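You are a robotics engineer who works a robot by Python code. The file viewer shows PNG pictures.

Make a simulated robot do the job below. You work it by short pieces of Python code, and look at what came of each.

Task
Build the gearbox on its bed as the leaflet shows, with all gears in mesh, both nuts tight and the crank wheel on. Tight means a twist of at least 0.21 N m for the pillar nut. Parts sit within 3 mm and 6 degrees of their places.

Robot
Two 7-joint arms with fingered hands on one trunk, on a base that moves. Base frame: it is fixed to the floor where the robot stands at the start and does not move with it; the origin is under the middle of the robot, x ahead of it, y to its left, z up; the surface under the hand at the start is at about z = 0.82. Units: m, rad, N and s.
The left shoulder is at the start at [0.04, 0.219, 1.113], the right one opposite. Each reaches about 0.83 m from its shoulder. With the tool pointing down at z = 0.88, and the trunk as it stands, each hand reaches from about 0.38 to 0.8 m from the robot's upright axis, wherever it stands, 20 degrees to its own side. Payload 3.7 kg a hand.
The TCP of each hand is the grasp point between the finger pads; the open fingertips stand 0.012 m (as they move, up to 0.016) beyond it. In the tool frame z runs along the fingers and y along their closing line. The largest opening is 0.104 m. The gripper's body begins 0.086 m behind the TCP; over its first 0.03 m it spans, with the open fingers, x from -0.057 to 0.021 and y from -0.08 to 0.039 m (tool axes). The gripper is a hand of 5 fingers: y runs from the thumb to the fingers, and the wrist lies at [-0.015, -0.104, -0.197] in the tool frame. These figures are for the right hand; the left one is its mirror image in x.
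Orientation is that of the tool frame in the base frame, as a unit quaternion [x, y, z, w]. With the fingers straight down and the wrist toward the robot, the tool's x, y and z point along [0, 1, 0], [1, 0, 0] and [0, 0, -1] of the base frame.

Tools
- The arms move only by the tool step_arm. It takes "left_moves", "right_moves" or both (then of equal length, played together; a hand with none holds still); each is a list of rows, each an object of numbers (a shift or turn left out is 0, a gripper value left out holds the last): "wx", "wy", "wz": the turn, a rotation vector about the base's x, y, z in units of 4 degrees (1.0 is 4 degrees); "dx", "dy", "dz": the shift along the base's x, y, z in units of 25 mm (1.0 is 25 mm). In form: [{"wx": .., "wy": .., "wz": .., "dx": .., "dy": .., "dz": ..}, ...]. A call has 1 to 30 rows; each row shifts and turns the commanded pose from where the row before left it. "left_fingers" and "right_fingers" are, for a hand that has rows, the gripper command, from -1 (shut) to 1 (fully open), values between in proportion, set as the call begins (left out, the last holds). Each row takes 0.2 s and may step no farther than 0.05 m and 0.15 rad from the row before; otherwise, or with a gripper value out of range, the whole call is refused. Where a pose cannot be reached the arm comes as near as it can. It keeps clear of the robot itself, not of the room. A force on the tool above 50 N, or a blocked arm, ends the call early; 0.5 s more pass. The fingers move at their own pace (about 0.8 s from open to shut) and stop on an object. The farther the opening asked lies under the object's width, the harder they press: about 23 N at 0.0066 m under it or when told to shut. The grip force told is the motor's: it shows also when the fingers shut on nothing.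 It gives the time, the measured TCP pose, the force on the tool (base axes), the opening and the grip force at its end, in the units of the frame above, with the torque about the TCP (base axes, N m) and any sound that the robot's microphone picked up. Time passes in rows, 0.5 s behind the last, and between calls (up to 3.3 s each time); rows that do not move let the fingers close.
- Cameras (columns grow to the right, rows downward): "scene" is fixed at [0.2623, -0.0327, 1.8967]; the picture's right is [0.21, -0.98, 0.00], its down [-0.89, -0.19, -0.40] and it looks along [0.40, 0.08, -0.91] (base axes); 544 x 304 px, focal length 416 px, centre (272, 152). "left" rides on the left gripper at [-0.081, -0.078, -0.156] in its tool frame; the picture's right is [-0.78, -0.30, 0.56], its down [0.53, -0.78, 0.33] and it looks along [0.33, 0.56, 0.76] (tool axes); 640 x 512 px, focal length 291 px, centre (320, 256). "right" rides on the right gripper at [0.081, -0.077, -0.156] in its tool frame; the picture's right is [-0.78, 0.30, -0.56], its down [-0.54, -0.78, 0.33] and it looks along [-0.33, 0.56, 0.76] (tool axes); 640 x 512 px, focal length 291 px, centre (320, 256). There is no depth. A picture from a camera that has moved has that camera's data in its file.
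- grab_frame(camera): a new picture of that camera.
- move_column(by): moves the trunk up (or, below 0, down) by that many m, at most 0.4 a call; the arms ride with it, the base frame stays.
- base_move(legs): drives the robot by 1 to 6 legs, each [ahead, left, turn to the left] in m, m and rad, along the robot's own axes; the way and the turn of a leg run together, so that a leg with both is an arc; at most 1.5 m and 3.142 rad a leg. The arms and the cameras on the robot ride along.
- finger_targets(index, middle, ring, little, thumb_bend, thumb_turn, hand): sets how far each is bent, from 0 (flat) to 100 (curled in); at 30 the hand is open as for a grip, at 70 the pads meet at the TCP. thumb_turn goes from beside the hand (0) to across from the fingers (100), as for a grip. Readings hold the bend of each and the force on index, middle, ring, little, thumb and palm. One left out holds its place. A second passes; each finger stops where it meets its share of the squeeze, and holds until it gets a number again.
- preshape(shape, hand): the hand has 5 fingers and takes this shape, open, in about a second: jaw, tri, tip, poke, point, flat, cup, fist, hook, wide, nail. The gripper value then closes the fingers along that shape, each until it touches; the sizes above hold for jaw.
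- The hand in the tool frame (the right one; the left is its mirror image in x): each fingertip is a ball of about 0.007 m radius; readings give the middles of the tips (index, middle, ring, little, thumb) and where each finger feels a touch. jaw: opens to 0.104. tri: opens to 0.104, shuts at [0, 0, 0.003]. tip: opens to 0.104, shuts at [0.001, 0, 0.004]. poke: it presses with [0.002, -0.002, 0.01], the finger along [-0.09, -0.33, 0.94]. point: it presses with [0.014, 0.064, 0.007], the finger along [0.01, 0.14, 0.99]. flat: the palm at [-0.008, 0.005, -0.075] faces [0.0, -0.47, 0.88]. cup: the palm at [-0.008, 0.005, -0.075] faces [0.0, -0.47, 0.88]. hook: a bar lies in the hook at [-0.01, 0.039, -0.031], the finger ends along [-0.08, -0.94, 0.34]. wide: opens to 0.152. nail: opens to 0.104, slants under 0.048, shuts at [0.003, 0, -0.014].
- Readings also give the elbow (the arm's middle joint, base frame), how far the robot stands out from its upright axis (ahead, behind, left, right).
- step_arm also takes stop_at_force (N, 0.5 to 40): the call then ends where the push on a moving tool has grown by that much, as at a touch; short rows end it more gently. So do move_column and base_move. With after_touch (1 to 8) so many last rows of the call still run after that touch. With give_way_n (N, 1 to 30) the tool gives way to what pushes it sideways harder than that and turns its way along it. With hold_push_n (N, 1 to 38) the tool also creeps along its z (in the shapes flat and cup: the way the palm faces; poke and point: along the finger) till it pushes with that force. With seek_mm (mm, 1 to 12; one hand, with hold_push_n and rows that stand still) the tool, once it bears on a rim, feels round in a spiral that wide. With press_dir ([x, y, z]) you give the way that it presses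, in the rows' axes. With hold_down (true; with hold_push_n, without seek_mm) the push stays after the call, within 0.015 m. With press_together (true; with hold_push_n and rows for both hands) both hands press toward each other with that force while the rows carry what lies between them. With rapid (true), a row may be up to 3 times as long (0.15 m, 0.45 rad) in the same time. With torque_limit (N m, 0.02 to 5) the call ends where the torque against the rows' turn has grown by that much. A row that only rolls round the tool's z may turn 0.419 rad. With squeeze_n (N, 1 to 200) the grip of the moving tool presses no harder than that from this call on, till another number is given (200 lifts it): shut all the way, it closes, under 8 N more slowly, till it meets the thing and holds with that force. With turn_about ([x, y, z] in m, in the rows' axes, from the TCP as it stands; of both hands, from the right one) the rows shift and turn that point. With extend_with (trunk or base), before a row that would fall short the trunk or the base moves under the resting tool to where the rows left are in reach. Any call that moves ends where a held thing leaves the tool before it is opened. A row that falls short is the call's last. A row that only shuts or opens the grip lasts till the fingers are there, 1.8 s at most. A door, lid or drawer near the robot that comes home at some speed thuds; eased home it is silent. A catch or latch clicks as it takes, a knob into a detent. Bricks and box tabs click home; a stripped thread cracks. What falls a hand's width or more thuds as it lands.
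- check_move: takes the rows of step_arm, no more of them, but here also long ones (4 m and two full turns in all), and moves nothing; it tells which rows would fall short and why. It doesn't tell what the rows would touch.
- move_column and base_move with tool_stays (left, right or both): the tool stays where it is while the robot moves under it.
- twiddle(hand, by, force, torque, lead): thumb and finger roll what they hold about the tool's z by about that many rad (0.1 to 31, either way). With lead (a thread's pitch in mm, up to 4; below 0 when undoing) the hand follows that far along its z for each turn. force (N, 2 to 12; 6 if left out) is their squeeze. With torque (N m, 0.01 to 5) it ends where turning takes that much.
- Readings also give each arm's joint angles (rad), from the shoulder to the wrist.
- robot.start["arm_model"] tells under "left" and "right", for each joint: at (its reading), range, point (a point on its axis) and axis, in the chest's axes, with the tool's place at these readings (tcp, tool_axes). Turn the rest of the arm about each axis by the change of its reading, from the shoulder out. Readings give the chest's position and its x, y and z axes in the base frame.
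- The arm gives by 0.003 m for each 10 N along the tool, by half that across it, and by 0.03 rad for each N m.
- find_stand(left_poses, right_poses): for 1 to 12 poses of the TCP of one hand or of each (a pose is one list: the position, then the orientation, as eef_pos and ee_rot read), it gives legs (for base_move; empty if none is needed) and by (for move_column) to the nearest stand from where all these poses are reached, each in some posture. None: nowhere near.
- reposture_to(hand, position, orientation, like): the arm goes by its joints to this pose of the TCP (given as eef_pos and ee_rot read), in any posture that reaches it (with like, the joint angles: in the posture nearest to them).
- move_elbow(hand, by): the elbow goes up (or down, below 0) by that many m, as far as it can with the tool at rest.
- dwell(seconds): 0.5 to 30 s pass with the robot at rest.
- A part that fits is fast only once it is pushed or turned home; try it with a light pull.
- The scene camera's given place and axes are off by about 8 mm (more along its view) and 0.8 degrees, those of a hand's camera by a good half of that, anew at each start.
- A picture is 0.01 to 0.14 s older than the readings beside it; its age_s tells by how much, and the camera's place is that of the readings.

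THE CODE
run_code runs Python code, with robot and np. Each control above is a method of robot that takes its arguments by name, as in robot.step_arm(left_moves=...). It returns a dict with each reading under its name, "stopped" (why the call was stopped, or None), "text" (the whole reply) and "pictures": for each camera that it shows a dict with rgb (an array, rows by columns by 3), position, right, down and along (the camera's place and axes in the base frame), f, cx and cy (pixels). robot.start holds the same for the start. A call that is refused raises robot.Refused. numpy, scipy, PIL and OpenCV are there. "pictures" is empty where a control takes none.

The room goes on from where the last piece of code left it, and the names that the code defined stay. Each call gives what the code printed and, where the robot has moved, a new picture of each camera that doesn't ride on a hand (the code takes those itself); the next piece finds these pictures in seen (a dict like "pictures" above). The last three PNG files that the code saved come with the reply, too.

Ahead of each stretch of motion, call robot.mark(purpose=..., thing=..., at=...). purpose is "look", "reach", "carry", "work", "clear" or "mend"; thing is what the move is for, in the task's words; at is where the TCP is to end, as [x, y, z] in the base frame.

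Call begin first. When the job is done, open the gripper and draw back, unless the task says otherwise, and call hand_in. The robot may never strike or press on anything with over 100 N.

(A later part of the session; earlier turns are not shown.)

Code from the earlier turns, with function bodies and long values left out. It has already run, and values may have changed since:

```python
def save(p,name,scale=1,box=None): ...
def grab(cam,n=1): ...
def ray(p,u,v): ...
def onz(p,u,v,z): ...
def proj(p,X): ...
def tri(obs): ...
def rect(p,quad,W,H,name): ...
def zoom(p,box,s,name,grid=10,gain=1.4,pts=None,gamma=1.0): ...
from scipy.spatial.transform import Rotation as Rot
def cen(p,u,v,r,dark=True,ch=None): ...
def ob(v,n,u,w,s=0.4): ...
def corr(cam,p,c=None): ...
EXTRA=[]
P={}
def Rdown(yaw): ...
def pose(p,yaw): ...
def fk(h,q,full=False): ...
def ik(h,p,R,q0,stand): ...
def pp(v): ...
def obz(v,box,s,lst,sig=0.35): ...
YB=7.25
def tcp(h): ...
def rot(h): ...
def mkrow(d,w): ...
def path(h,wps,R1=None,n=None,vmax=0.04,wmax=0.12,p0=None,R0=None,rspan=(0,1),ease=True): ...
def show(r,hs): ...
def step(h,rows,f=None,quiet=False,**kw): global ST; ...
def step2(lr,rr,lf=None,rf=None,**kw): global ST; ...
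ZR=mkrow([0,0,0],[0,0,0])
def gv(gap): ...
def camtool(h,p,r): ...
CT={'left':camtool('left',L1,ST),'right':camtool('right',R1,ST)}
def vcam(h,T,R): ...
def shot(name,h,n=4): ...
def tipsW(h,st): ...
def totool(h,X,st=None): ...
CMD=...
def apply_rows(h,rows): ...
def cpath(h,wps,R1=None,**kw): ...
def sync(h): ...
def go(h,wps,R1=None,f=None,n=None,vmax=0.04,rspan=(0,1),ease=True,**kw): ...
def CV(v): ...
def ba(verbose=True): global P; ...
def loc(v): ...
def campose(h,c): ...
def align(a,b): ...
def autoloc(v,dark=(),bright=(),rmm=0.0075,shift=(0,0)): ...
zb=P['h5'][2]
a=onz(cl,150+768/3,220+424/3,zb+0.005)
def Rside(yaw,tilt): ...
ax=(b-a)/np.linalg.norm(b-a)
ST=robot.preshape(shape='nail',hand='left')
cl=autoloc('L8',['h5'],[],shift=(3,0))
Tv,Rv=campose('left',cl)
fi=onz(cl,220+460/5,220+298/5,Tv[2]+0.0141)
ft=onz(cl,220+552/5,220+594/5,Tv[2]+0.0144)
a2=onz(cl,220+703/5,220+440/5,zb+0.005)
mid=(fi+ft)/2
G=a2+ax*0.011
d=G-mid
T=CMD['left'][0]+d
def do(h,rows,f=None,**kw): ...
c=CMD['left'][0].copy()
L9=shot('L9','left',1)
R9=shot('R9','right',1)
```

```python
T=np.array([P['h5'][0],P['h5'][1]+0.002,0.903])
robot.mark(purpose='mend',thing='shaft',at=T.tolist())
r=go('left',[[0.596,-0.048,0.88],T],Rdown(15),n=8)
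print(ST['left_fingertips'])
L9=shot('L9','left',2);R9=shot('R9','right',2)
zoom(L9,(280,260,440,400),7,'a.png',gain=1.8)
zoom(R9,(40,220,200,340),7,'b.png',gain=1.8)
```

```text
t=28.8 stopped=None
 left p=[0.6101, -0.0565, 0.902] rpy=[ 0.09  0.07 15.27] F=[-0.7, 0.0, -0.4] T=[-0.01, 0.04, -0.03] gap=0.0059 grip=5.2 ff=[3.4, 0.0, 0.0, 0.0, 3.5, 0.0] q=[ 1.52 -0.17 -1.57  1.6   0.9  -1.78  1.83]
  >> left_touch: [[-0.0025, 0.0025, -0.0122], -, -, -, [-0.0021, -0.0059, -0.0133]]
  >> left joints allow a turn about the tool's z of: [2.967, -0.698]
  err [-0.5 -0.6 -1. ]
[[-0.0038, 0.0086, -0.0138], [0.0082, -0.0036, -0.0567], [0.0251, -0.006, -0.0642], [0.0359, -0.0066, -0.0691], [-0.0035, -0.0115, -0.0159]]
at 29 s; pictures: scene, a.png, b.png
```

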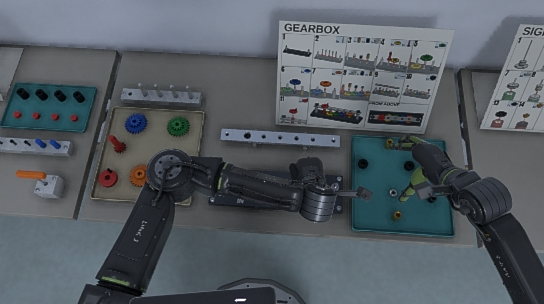

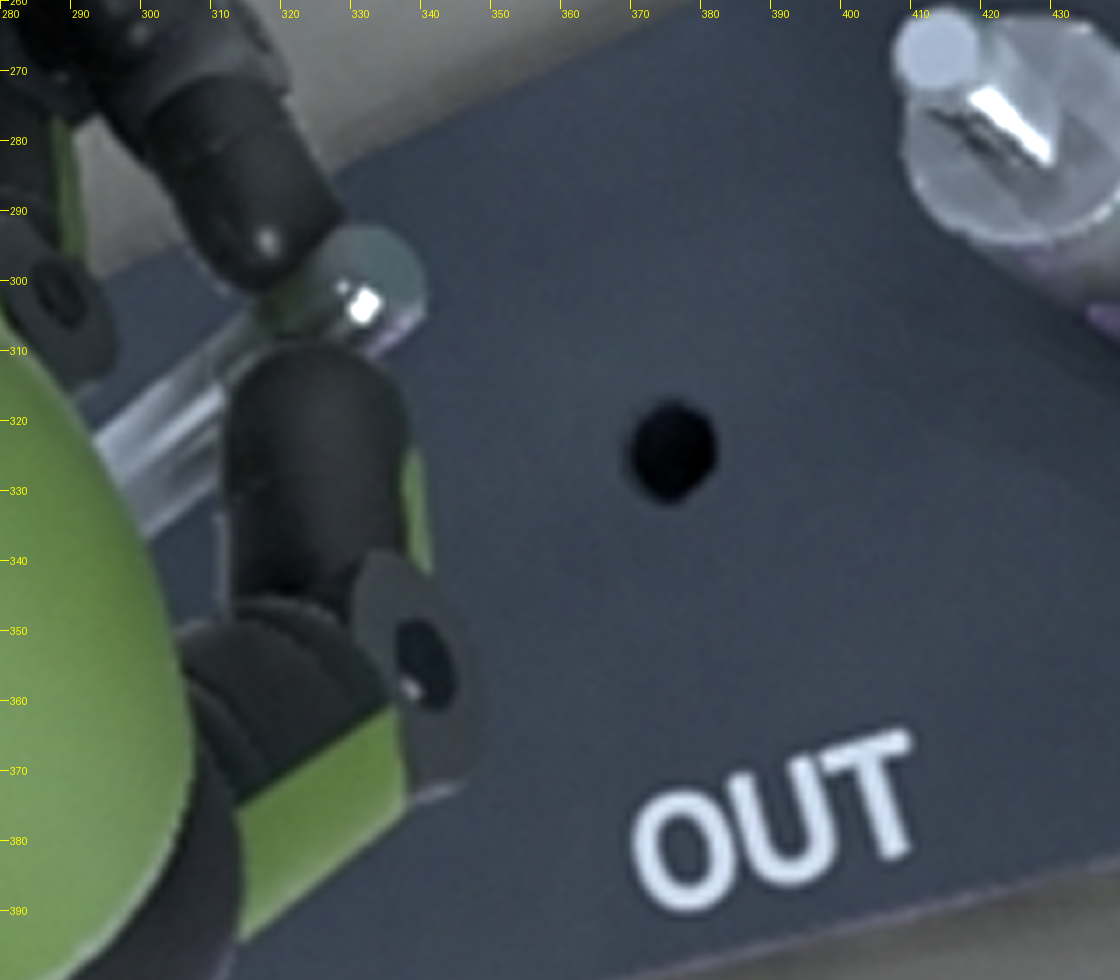

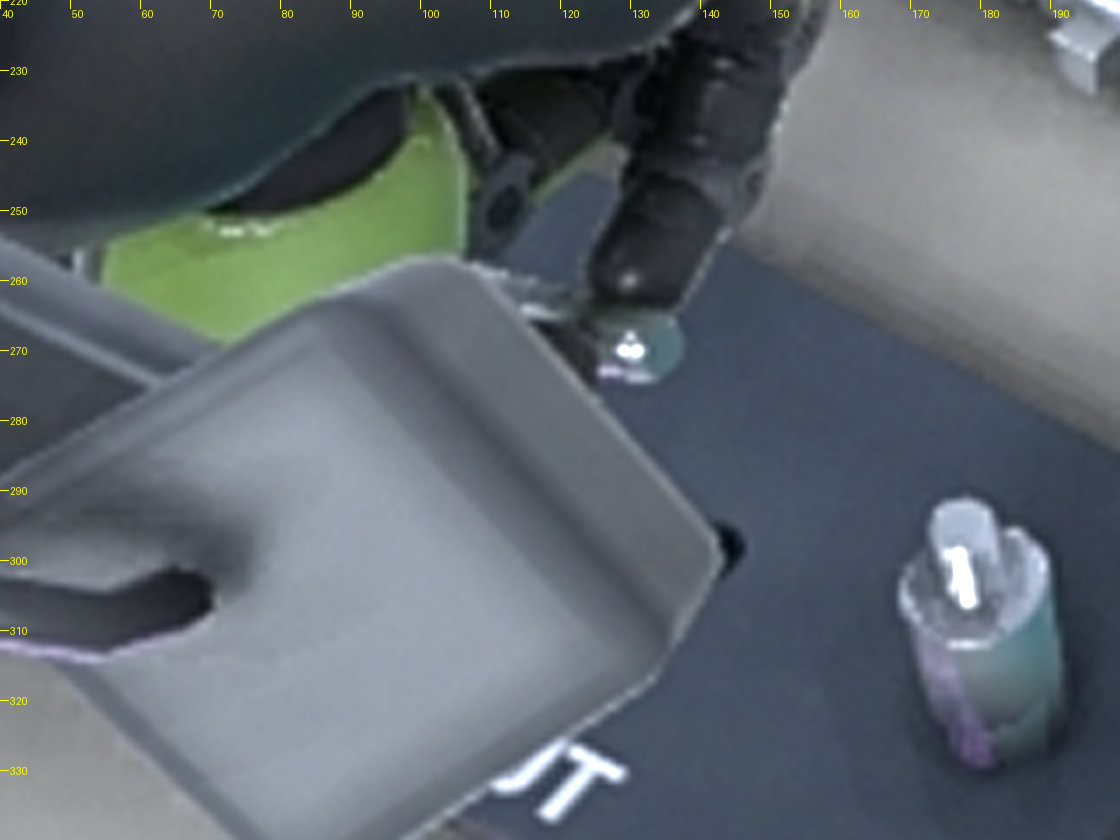

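```python
def toolcam(h):
    t,A=CT[h];return corr(h,dict(position=t,right=A[:,0],down=A[:,1],along=A[:,2],f=291.1,cx=320,cy=256))
def onplane(p,u,v,n,d):
    r_=ray(p,u,v);o=np.array(p['position']);return o+r_*(d-o@n)/(r_@n)
ct=toolcam('left')
for y in [-0.0015,-0.0025]:
    e1=onplane(ct,280+372/7,260+285/7,np.array([0,1.,0]),y);e2=onplane(ct,280+118/7,260+489/7,np.array([0,1.,0]),y)
    print(e1,e2,np.degrees(np.arctan2((e2-e1)[2],(e2-e1)[0])))
e1=onplane(ct,280+372/7,260+285/7,np.array([0,1.,0]),-0.002);e2=onplane(ct,280+118/7,260+489/7,np.array([0,1.,0]),-0.002)
dsh=(e2-e1)/np.linalg.norm(e2-e1);foot_t=e1+0.073*dsh;ang=np.degrees(np.arctan2(dsh[2],dsh[0]));print(foot_t,ang)
Rn=Rside(10,90-ang);print(Rn.apply(dsh))
Tn=P['h5']+[0,0,0.014]-Rn.apply(foot_t);print(Tn)
rows=cpath('left',[Tn],Rn,wmax=0.13)
print(len(rows),robot.check_move(left_moves=rows)['text'])
```

```text
[-0.01049213 -0.0015     -0.01433396] [ 0.02472202 -0.0015     -0.0058884 ] 13.486751784592117
[-0.01140265 -0.0025     -0.01627657] [ 0.02332367 -0.0025     -0.00794801] 13.486751784592103
[ 0.06003955 -0.002       0.00171983] 13.486751784592133
[-0.  0. -1.]
[ 0.61471653 -0.06969974  0.91654041]
14 every row is in reach
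left fingertips at the last pose, as now bent (base frame): [[0.621, -0.057, 0.922], [0.602, -0.015, 0.92], [0.597, -0.005, 0.906], [0.596, 0.002, 0.896], [0.6, -0.059, 0.922]]
at 29 s; pictures: scene
```

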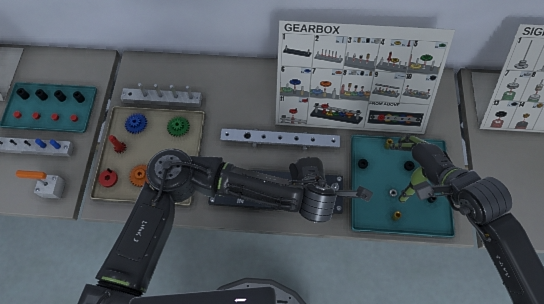

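```python
robot.mark(purpose='mend',thing='shaft',at=Tn.tolist())
r=do('left',rows)
print(ST['left_fingertips'],ST['left_elbow'])
L10=shot('L10','left',2);R10=shot('R10','right',2)
zoom(L10,(0,0,640,512),2,'a.png',gain=1.5,pts=pp('L10'),grid=50)
zoom(R10,(40,200,200,340),8,'b.png',gain=1.8)
```

```text
t=32.1 stopped=None
 left p=[0.6146, -0.0712, 0.9144] rpy=[-76.38   0.16  10.3 ] F=[0.6, -0.2, -1.0] T=[-0.04, -0.03, -0.03] gap=0.0058 grip=4.5 ff=[3.2, 0.0, 0.0, 0.0, 3.4, 0.1] q=[ 0.85  0.38 -1.39  1.99 -0.18 -0.71  2.52]
  >> left_touch: [[-0.0032, 0.0028, -0.0118], -, -, -, [-0.0028, -0.0059, -0.0139]]
  >> left joints allow a turn about the tool's z of: [5.76, -2.094]
  err [-0.1 -1.5 -2.1]
[[-0.0039, 0.0079, -0.0142], [0.0082, -0.0036, -0.0567], [0.025, -0.0045, -0.0648], [0.0368, -0.0062, -0.0686], [-0.0035, -0.0115, -0.0159]] [0.4001, 0.3828, 0.9147]
at 32 s; pictures: scene, a.png, b.png
```

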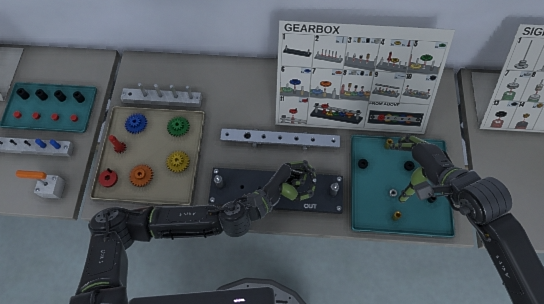

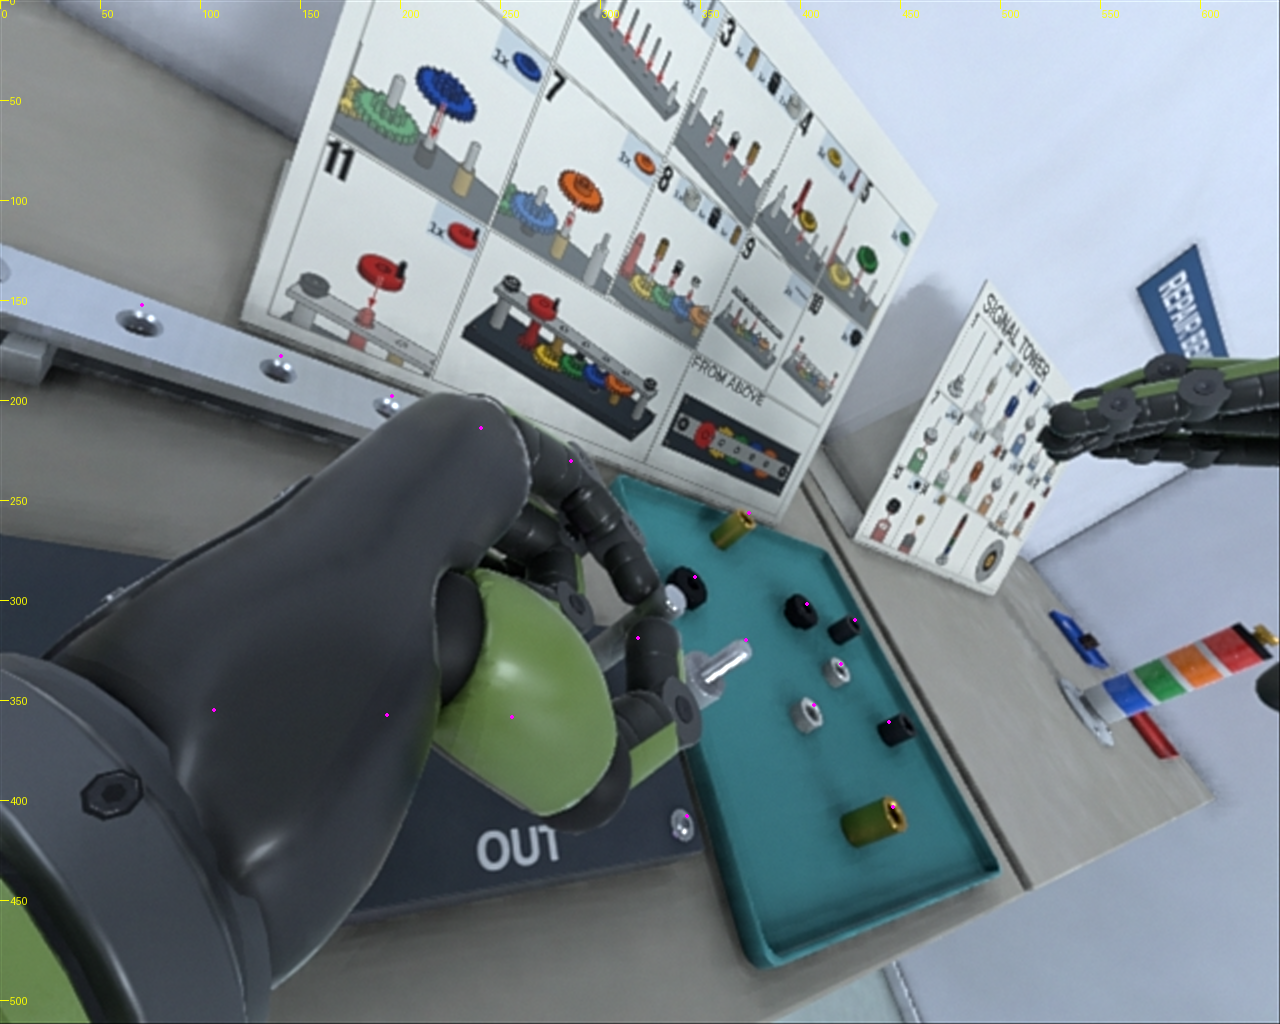

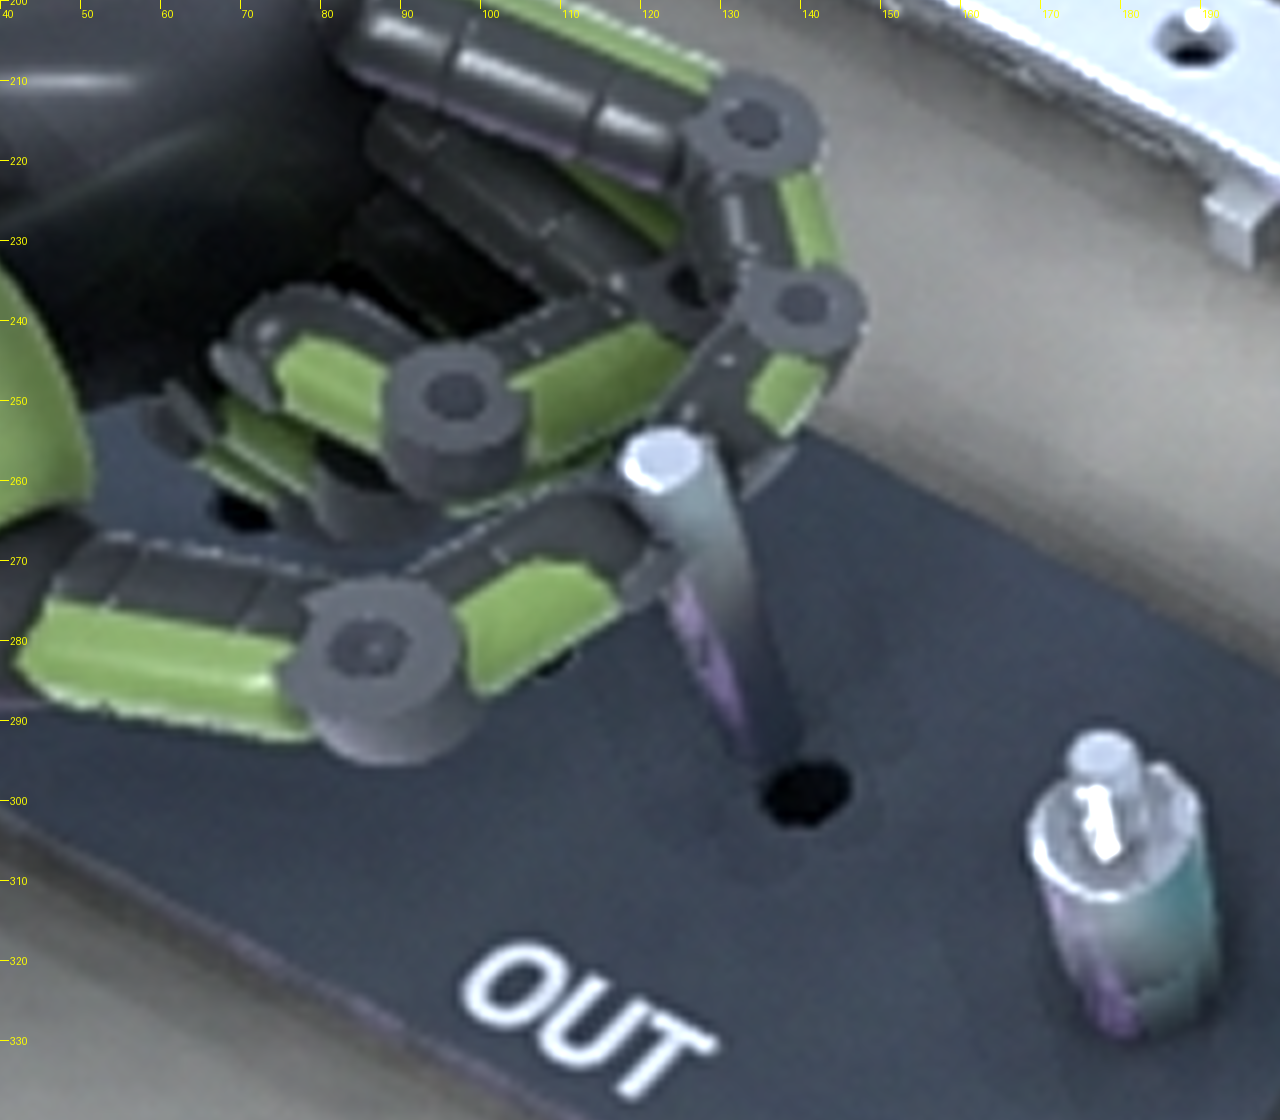

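```python
S10=grab('scene',6)
zoom(L10,(270,240,480,440),6,'a.png',gain=1.6)
zoom(S10,(285,160,345,210),16,'b.png',gain=1.8)
zoom(L10,(40,130,260,240),5,'c.png',gain=1.3)
```

```text
at 32 s; pictures: a.png, b.png, c.png
```

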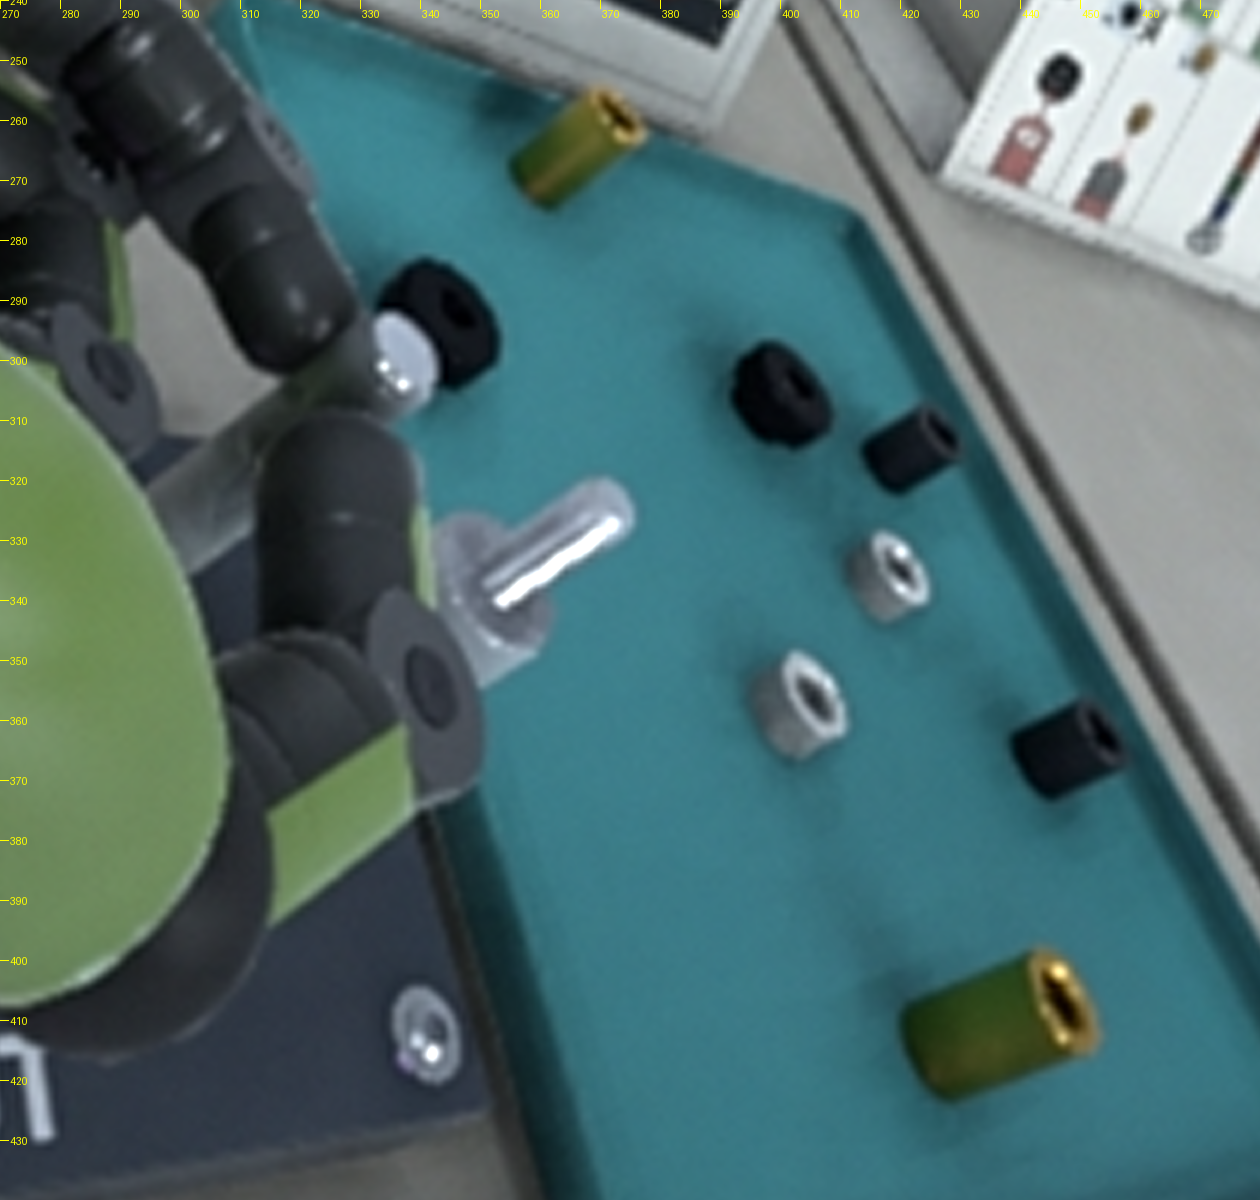

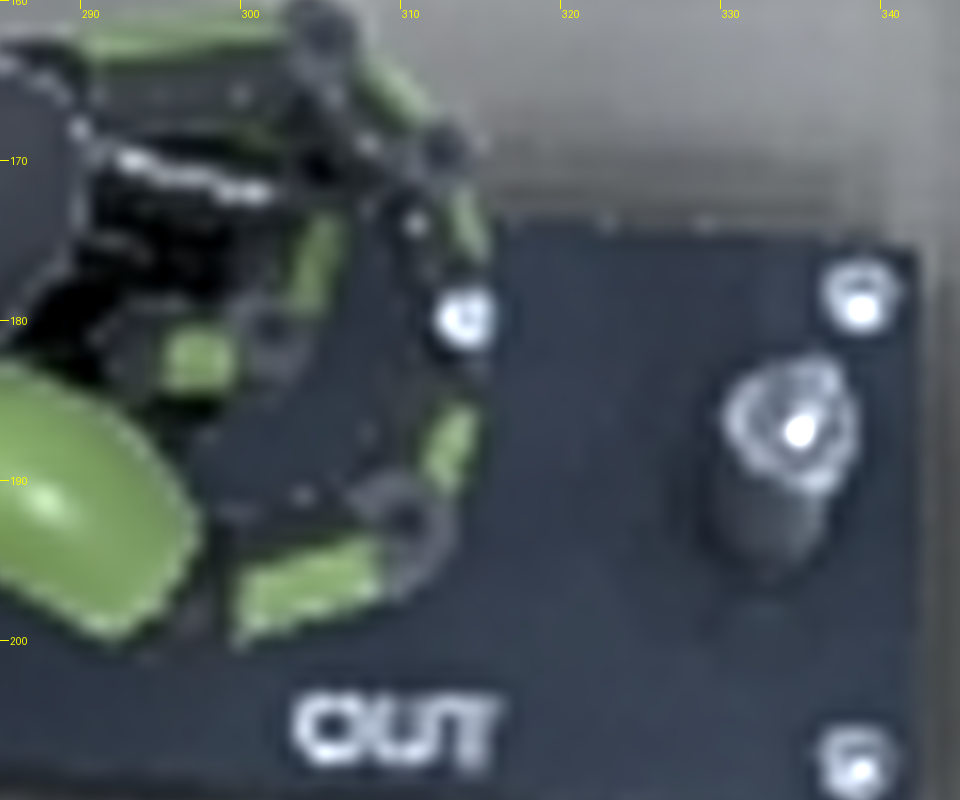

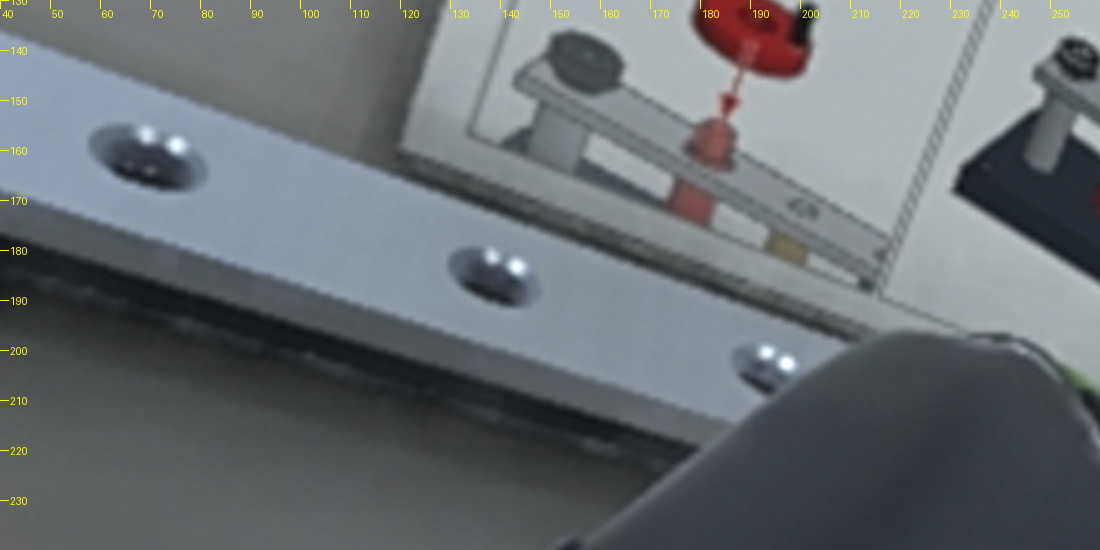

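```python
obz('L10',(270,240),6,[('brassA',617,115),('nutB',455,310),('nutA',797,385),('blackA',939,431),('whiteB',901,569),('whiteA',814,696),('blackB',1101,736),('brassB',1062,1001),('bs4',428,1033),('p2',610,507),('t10',405,357)],0.45)
obz('L10',(40,130),5,[('b2',148,158),('b3',494,277),('b4',770,370)],0.5)
obz('R10',(40,200),8,[('t10',661,458),('p2',1104,755),('b4',1194,43)],0.4)
ob('R10','h5',*cen(R10,140.7,299.2,7),0.25);ob('R10','bs4',*cen(R10,172.5,359.7,8,dark=False),0.3);ob('R10','bs3',*cen(R10,216,301.5,7,dark=False),0.3)
obz('S0',(285,160),16,[('t10',465,318)],0.3)
EXTRA.append(lambda g:[(g('h5')[2]-0.8415)/0.001])
ba(False)
for n in P: print(n,P[n].round(4),end='; ')
cl=CV('L10');cr=CV('R10')
top=P['t10']
def planeN(c,u1,u2): 
    n=np.cross(ray(c,*u1),ray(c,*u2));return n/np.linalg.norm(n)
nl=planeN(cl,proj(cl,top),(270+168/6,240+528/6))
bt=ray(cr,40+768/8,200+742/8);o=cr['position']
print()
for z in [0.85,0.853,0.856,0.859]:
    X=o+bt*(z-o[2])/bt[2];print(X.round(4),np.linalg.norm(X-top).round(4),'off left plane',((X-top)@nl).round(4))
print(campose('left',cl)[0],CMD['left'][0])
```

```text
rms 0.2 []
scene [ 0.0048  0.0052  0.0121 -0.0101 -0.0058  0.0133]
left [-0.0039  0.      0.0042 -0.0007 -0.0102 -0.0006]
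right [-0.0012  0.0025  0.0011 -0.005  -0.0003 -0.0001]
b0 [0.7298 0.1957 0.8445]; b1 [0.7368 0.1396 0.8445]; b2 [0.7424 0.0946 0.8447]; b3 [0.7481 0.0496 0.8445]; b4 [0.7535 0.0046 0.8448]; b5 [ 0.7594 -0.0403  0.8452]; b6 [ 0.7669 -0.0968  0.8447]; bc1 [0.7444 0.2145 0.8429]; bc2 [0.7109 0.2102 0.842 ]; blackA [ 0.7329 -0.3609  0.8446]; blackB [ 0.6537 -0.3721  0.844 ]; blue [0.7187 0.4623 0.8452]; brassA [ 0.7865 -0.2466  0.8549]; brassB [ 0.5881 -0.2843  0.8539]; bs1 [0.6188 0.1985 0.8426]; bs2 [0.5394 0.1886 0.8426]; bs3 [ 0.6596 -0.1275  0.8423]; bs4 [ 0.5806 -0.1375  0.8416]; crank [0.5443 0.4805 0.8407]; fi2 [0.8215 0.5006 0.9423]; ft2 [0.7751 0.4939 0.9438]; green [0.7322 0.3408 0.8452]; h1 [0.5881 0.1202 0.8414]; h2 [0.5938 0.0753 0.8414]; h3 [0.5993 0.0304 0.8414]; h4 [ 0.6049 -0.0145  0.8414]; h5 [ 0.6108 -0.0592  0.8414]; k1 [0.8019 0.5038 0.845 ]; k2 [0.8076 0.4591 0.845 ]; k3 [0.8134 0.4145 0.845 ]; k4 [0.8184 0.37   0.845 ]; k5 [0.8238 0.3255 0.845 ]; nutA [ 0.735  -0.3076  0.8395]; nutB [ 0.7172 -0.1849  0.8401]; orange [0.5699 0.3965 0.8463]; p2 [ 0.6184 -0.1155  0.9112]; r1 [0.8021 0.5041 0.9   ]; r2 [0.8078 0.4596 0.8999]; r3 [0.8135 0.4147 0.8998]; r4 [0.8189 0.3701 0.9001]; r5 [0.8243 0.3255 0.9   ]; red [0.6377 0.4818 0.8976]; rs [0.8262 0.3074 0.846 ]; t10 [ 0.6105 -0.0611  0.9326]; whiteA [ 0.6522 -0.2729  0.8346]; whiteB [ 0.6928 -0.3303  0.8342]; yellow [0.6285 0.3108 0.8453]; 
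[ 0.6115 -0.054   0.85  ] 0.0829 off left plane 0.0015
[ 0.6108 -0.0556  0.853 ] 0.0798 off left plane 0.0001
[ 0.6101 -0.0571  0.856 ] 0.0767 off left plane -0.0013
[ 0.6094 -0.0587  0.859 ] 0.0737 off left plane -0.0026
[ 0.61407372 -0.07036319  0.91609557] [ 0.61471653 -0.06969974  0.91654041]
at 32 s; pictures: none, as the robot has not moved
```

```python
bot=np.array([0.6100,-0.0575,0.858]);Tv=campose('left',cl)[0]
dR=Rot.from_rotvec(align(bot-top,np.array([0,0,-1.])).as_rotvec()*0.85)
goal=P['h5']+[0,0,0.005]
Tn=goal-dR.apply(bot-Tv)+(CMD['left'][0]-Tv)
robot.mark(purpose='carry',thing='shaft',at=(Tn+[0,0,-0.012]).tolist())
r=go('left',[Tn],dR*CMD['left'][1],n=3)
R11=shot('R11','right',2)
zoom(R11,(100,240,180,320),10,'a.png',gain=2)
r=go('left',[Tn+[0,0,-0.012]],n=6,ease=False,stop_at_force=2.5)
print(ST['left_elbow'])
R12=shot('R12','right',2)
zoom(R12,(100,240,180,320),10,'b.png',gain=2)
```

```text
t=33.0 stopped=None
 left p=[0.6132, -0.0716, 0.9043] rpy=[-78.53   0.08  10.09] F=[-0.7, -0.9, 0.3] T=[-0.02, -0.02, -0.01] gap=0.0058 grip=5.6 ff=[3.2, 0.1, 0.0, 0.0, 3.4, 0.0] q=[ 0.78  0.38 -1.36  1.96 -0.25 -0.64  2.55]
  >> left_touch: [[-0.003, 0.0036, -0.012], -, -, -, [-0.0031, -0.0063, -0.0136]]
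  >> left joints allow a turn about the tool's z of: [5.76, -2.269]
  err [-2.  -2.6 -1.1]
t=34.7 stopped=None
 left p=[0.6138, -0.0719, 0.8918] rpy=[-78.53   0.08  10.09] F=[0.0, -0.3, -0.5] T=[0.01, 0.03, 0.01] gap=0.0058 grip=5.0 ff=[3.5, 0.0, 0.0, 0.0, 3.5, 0.0] q=[ 0.74  0.38 -1.35  1.93 -0.28 -0.61  2.56]
  >> left_touch: [[-0.0031, 0.0029, -0.0118], -, -, -, [-0.0038, -0.0063, -0.014]]
  >> left joints allow a turn about the tool's z of: [5.76, -2.269]
  err [-1.4 -2.9 -1.6]
[0.3807, 0.3814, 0.8947]
at 35 s; pictures: scene, a.png, b.png
```

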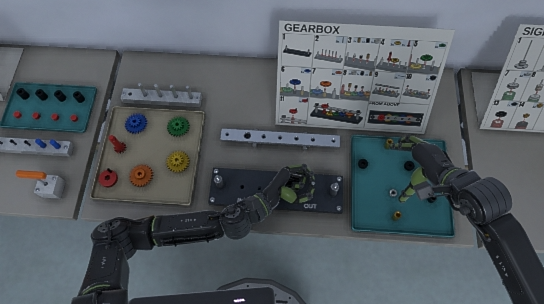

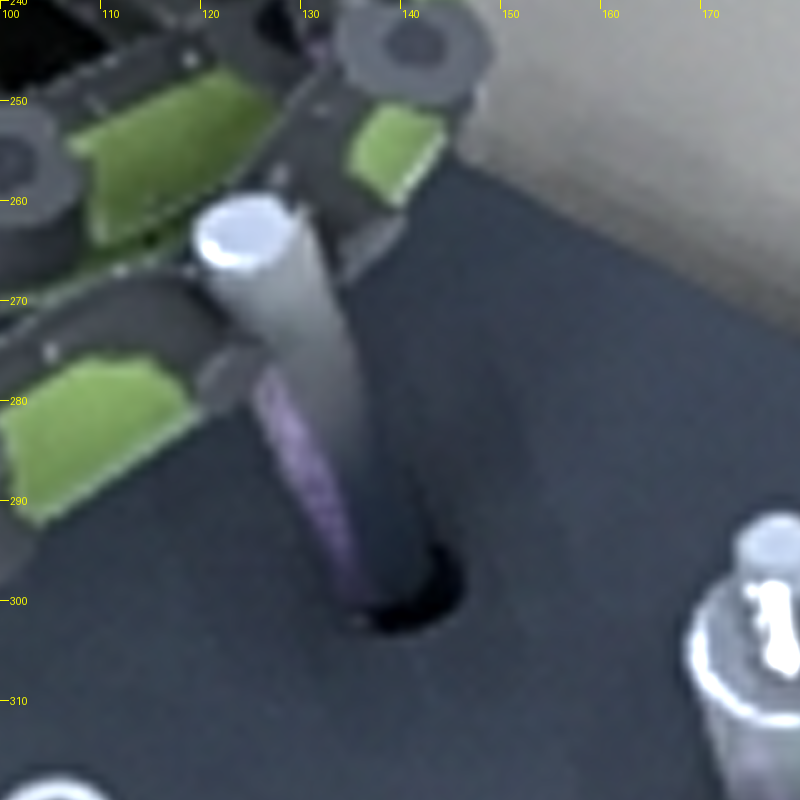

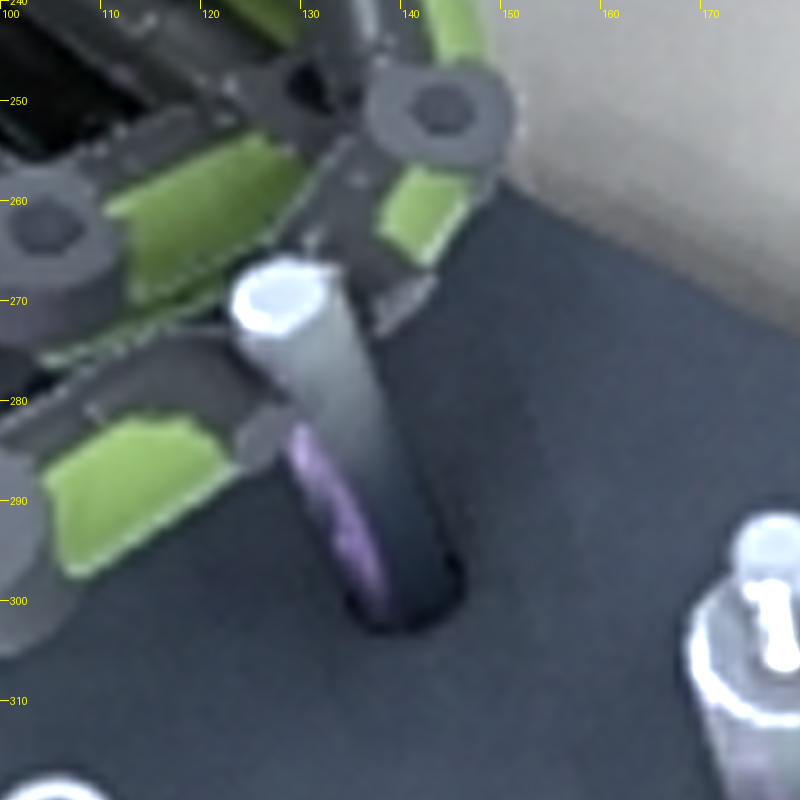

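```python
c=CMD['left'][0].copy()
robot.mark(purpose='work',thing='shaft',at=(c+[0,0,-0.012]).tolist())
r=go('left',[c+[0,0,-0.014]],n=7,ease=False,stop_at_force=3)
print(ST['left_elbow'],CMD['left'][0])
R12=shot('R12','right',2)
zoom(R12,(40,220,180,330),8,'b.png',gain=2)
```

```text
t=36.7 stopped=stopped in row 7 (left hand): the force on the tool changed by as much as was asked; the commanded pose now lies on the row's line, as far along as the tool got
 left p=[0.6149, -0.071, 0.8826] rpy=[-78.47   0.01  10.15] F=[-1.3, 0.0, 0.9] T=[0.01, -0.01, -0.02] gap=0.0058 grip=5.0 ff=[4.1, 0.1, 0.1, 0.0, 4.0, 0.0] q=[ 0.71  0.38 -1.35  1.91 -0.31 -0.59  2.55]
  >> left_touch: [[-0.0025, 0.0023, -0.0111], -, -, -, [-0.0033, -0.0063, -0.0129]]
  >> left joints allow a turn about the tool's z of: [5.76, -2.094]
  >> stopped in row 7 (left hand): the force on the tool changed by as much as was asked; the commanded pose now lies on the row's line, as far along as the tool got
  err [-0.3 -2.  -0. ]
[0.3733, 0.3789, 0.8863] [ 0.61516617 -0.06896618  0.88262707]
at 37 s; pictures: scene, b.png
```

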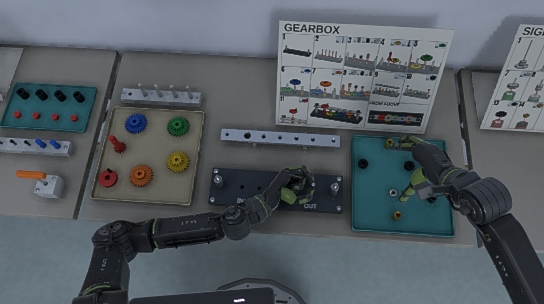

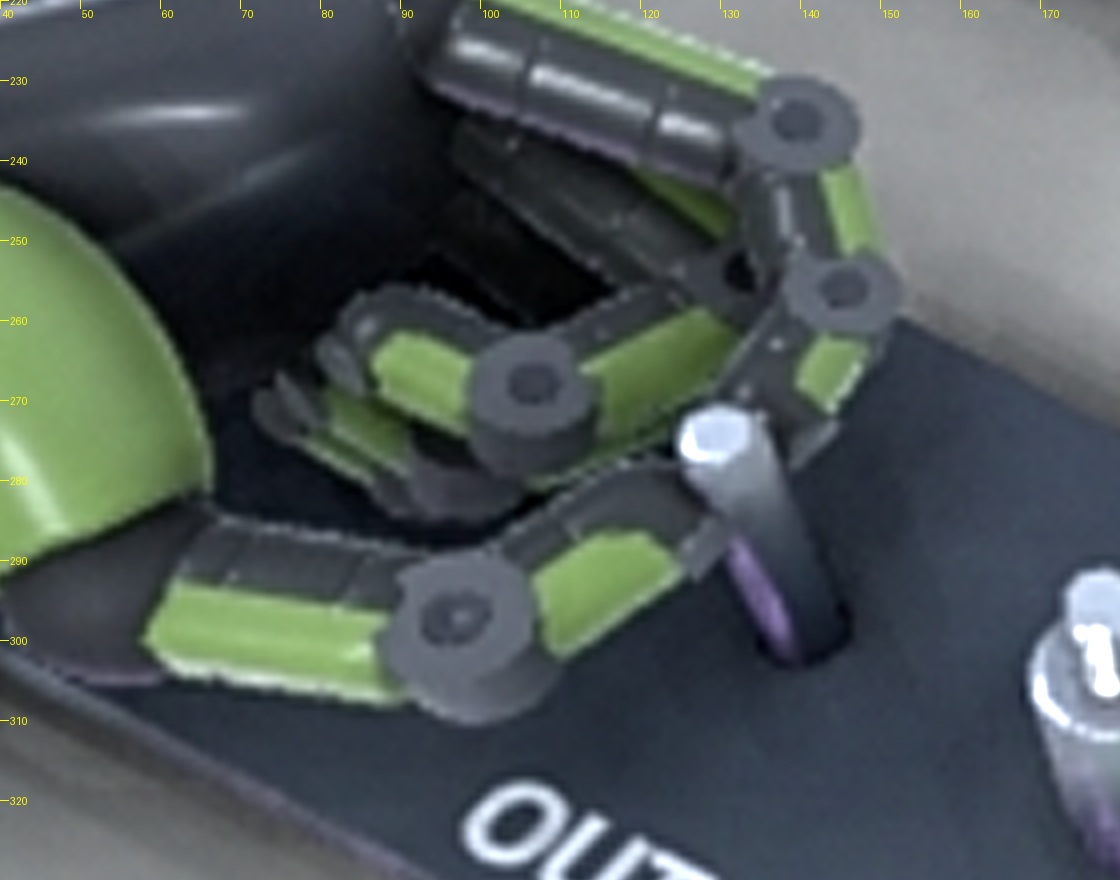

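```python
c=CMD['left'][0].copy()
robot.mark(purpose='clear',thing='shaft',at=(c+[0,0,0.05]).tolist())
r=do('left',[ZR],gv(0.028),squeeze_n=9)
def Rp(yaw,pitch): return Rot.from_euler('z',yaw,degrees=True)*Rot.from_euler('y',pitch,degrees=True)*Rdown(0)
RS=Rp(YB,-3.5)
T=P['r2']+[0,0,0.04]
rows=cpath('left',[c+[0,0.002,0.04]],n=2,ease=False)
rows+=path('left',[c+[0.01,0.04,0.09],[0.72,0.28,1.01],T+[-0.01,-0.02,0.025],T],RS,p0=c+[0,0.002,0.04],R0=CMD['left'][1],vmax=0.045,wmax=0.14,rspan=(0.03,0.85))
print(len(rows),robot.check_move(left_moves=rows)['text'])
if ST['left_finger_gap']>0.02:
    robot.mark(purpose='reach',thing='shaft',at=T.tolist())
    r=do('left',rows)
    ST=robot.preshape(shape='tip',hand='left')
    L13=shot('L13','left');R13=shot('R13','right');print(ST['left_fingertips'])
    zoom(L13,(280,150,640,450),4,'a.png',gain=1.6,pts=pp('L13'))
    zoom(R13,(40,220,220,340),7,'b.png',gain=2)
```

```text
t=38.2 stopped=None
 left p=[0.6142, -0.0706, 0.8837] rpy=[-78.46   0.14  10.05] F=[-0.3, 0.4, 1.8] T=[0.1, 0.04, 0.05] gap=0.0276 grip=0.0 ff=[0.0, 0.0, 0.0, 2.0, 0.0, 0.1] q=[ 0.72  0.38 -1.35  1.91 -0.3  -0.6   2.55]
  >> left_mean force: [-0.44, 0.0, 0.92]
  >> left_touch: [-, -, -, [0.0523, 0.0174, -0.0422], -]
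  >> right_mean force: [-0.04, 0.06, -0.16]
  >> left joints allow a turn about the tool's z of: [5.76, -2.094]
  err [-1.  -1.6  1.1]
22 every row is in reach
left fingertips at the last pose, as now bent (base frame): [[0.828, 0.459, 0.954], [0.8, 0.466, 0.985], [0.796, 0.482, 0.995], [0.791, 0.492, 0.998], [0.785, 0.453, 0.952]]
t=43.1 stopped=None
 left p=[0.8075, 0.4595, 0.9386] rpy=[ 0.03 -3.49  7.06] F=[-0.4, -0.9, -0.5] T=[-0.01, 0.04, -0.03] gap=0.0276 grip=0.1 ff=[0.0, 0.1, 0.0, 0.0, 0.0, 0.0] q=[ 1.69  0.78 -1.74  1.1   1.43 -0.87  0.4 ]
  >> left joints allow a turn about the tool's z of: [0.873, -1.396]
  err [-0.3 -0.1 -1.3]
[[0.0002, 0.0586, 0.0026], [0.0095, -0.0034, -0.0472], [0.0248, -0.0068, -0.0548], [0.0371, -0.0079, -0.0622], [-0.0006, -0.0581, 0.0018]]
at 44 s; pictures: scene, a.png, b.png
```

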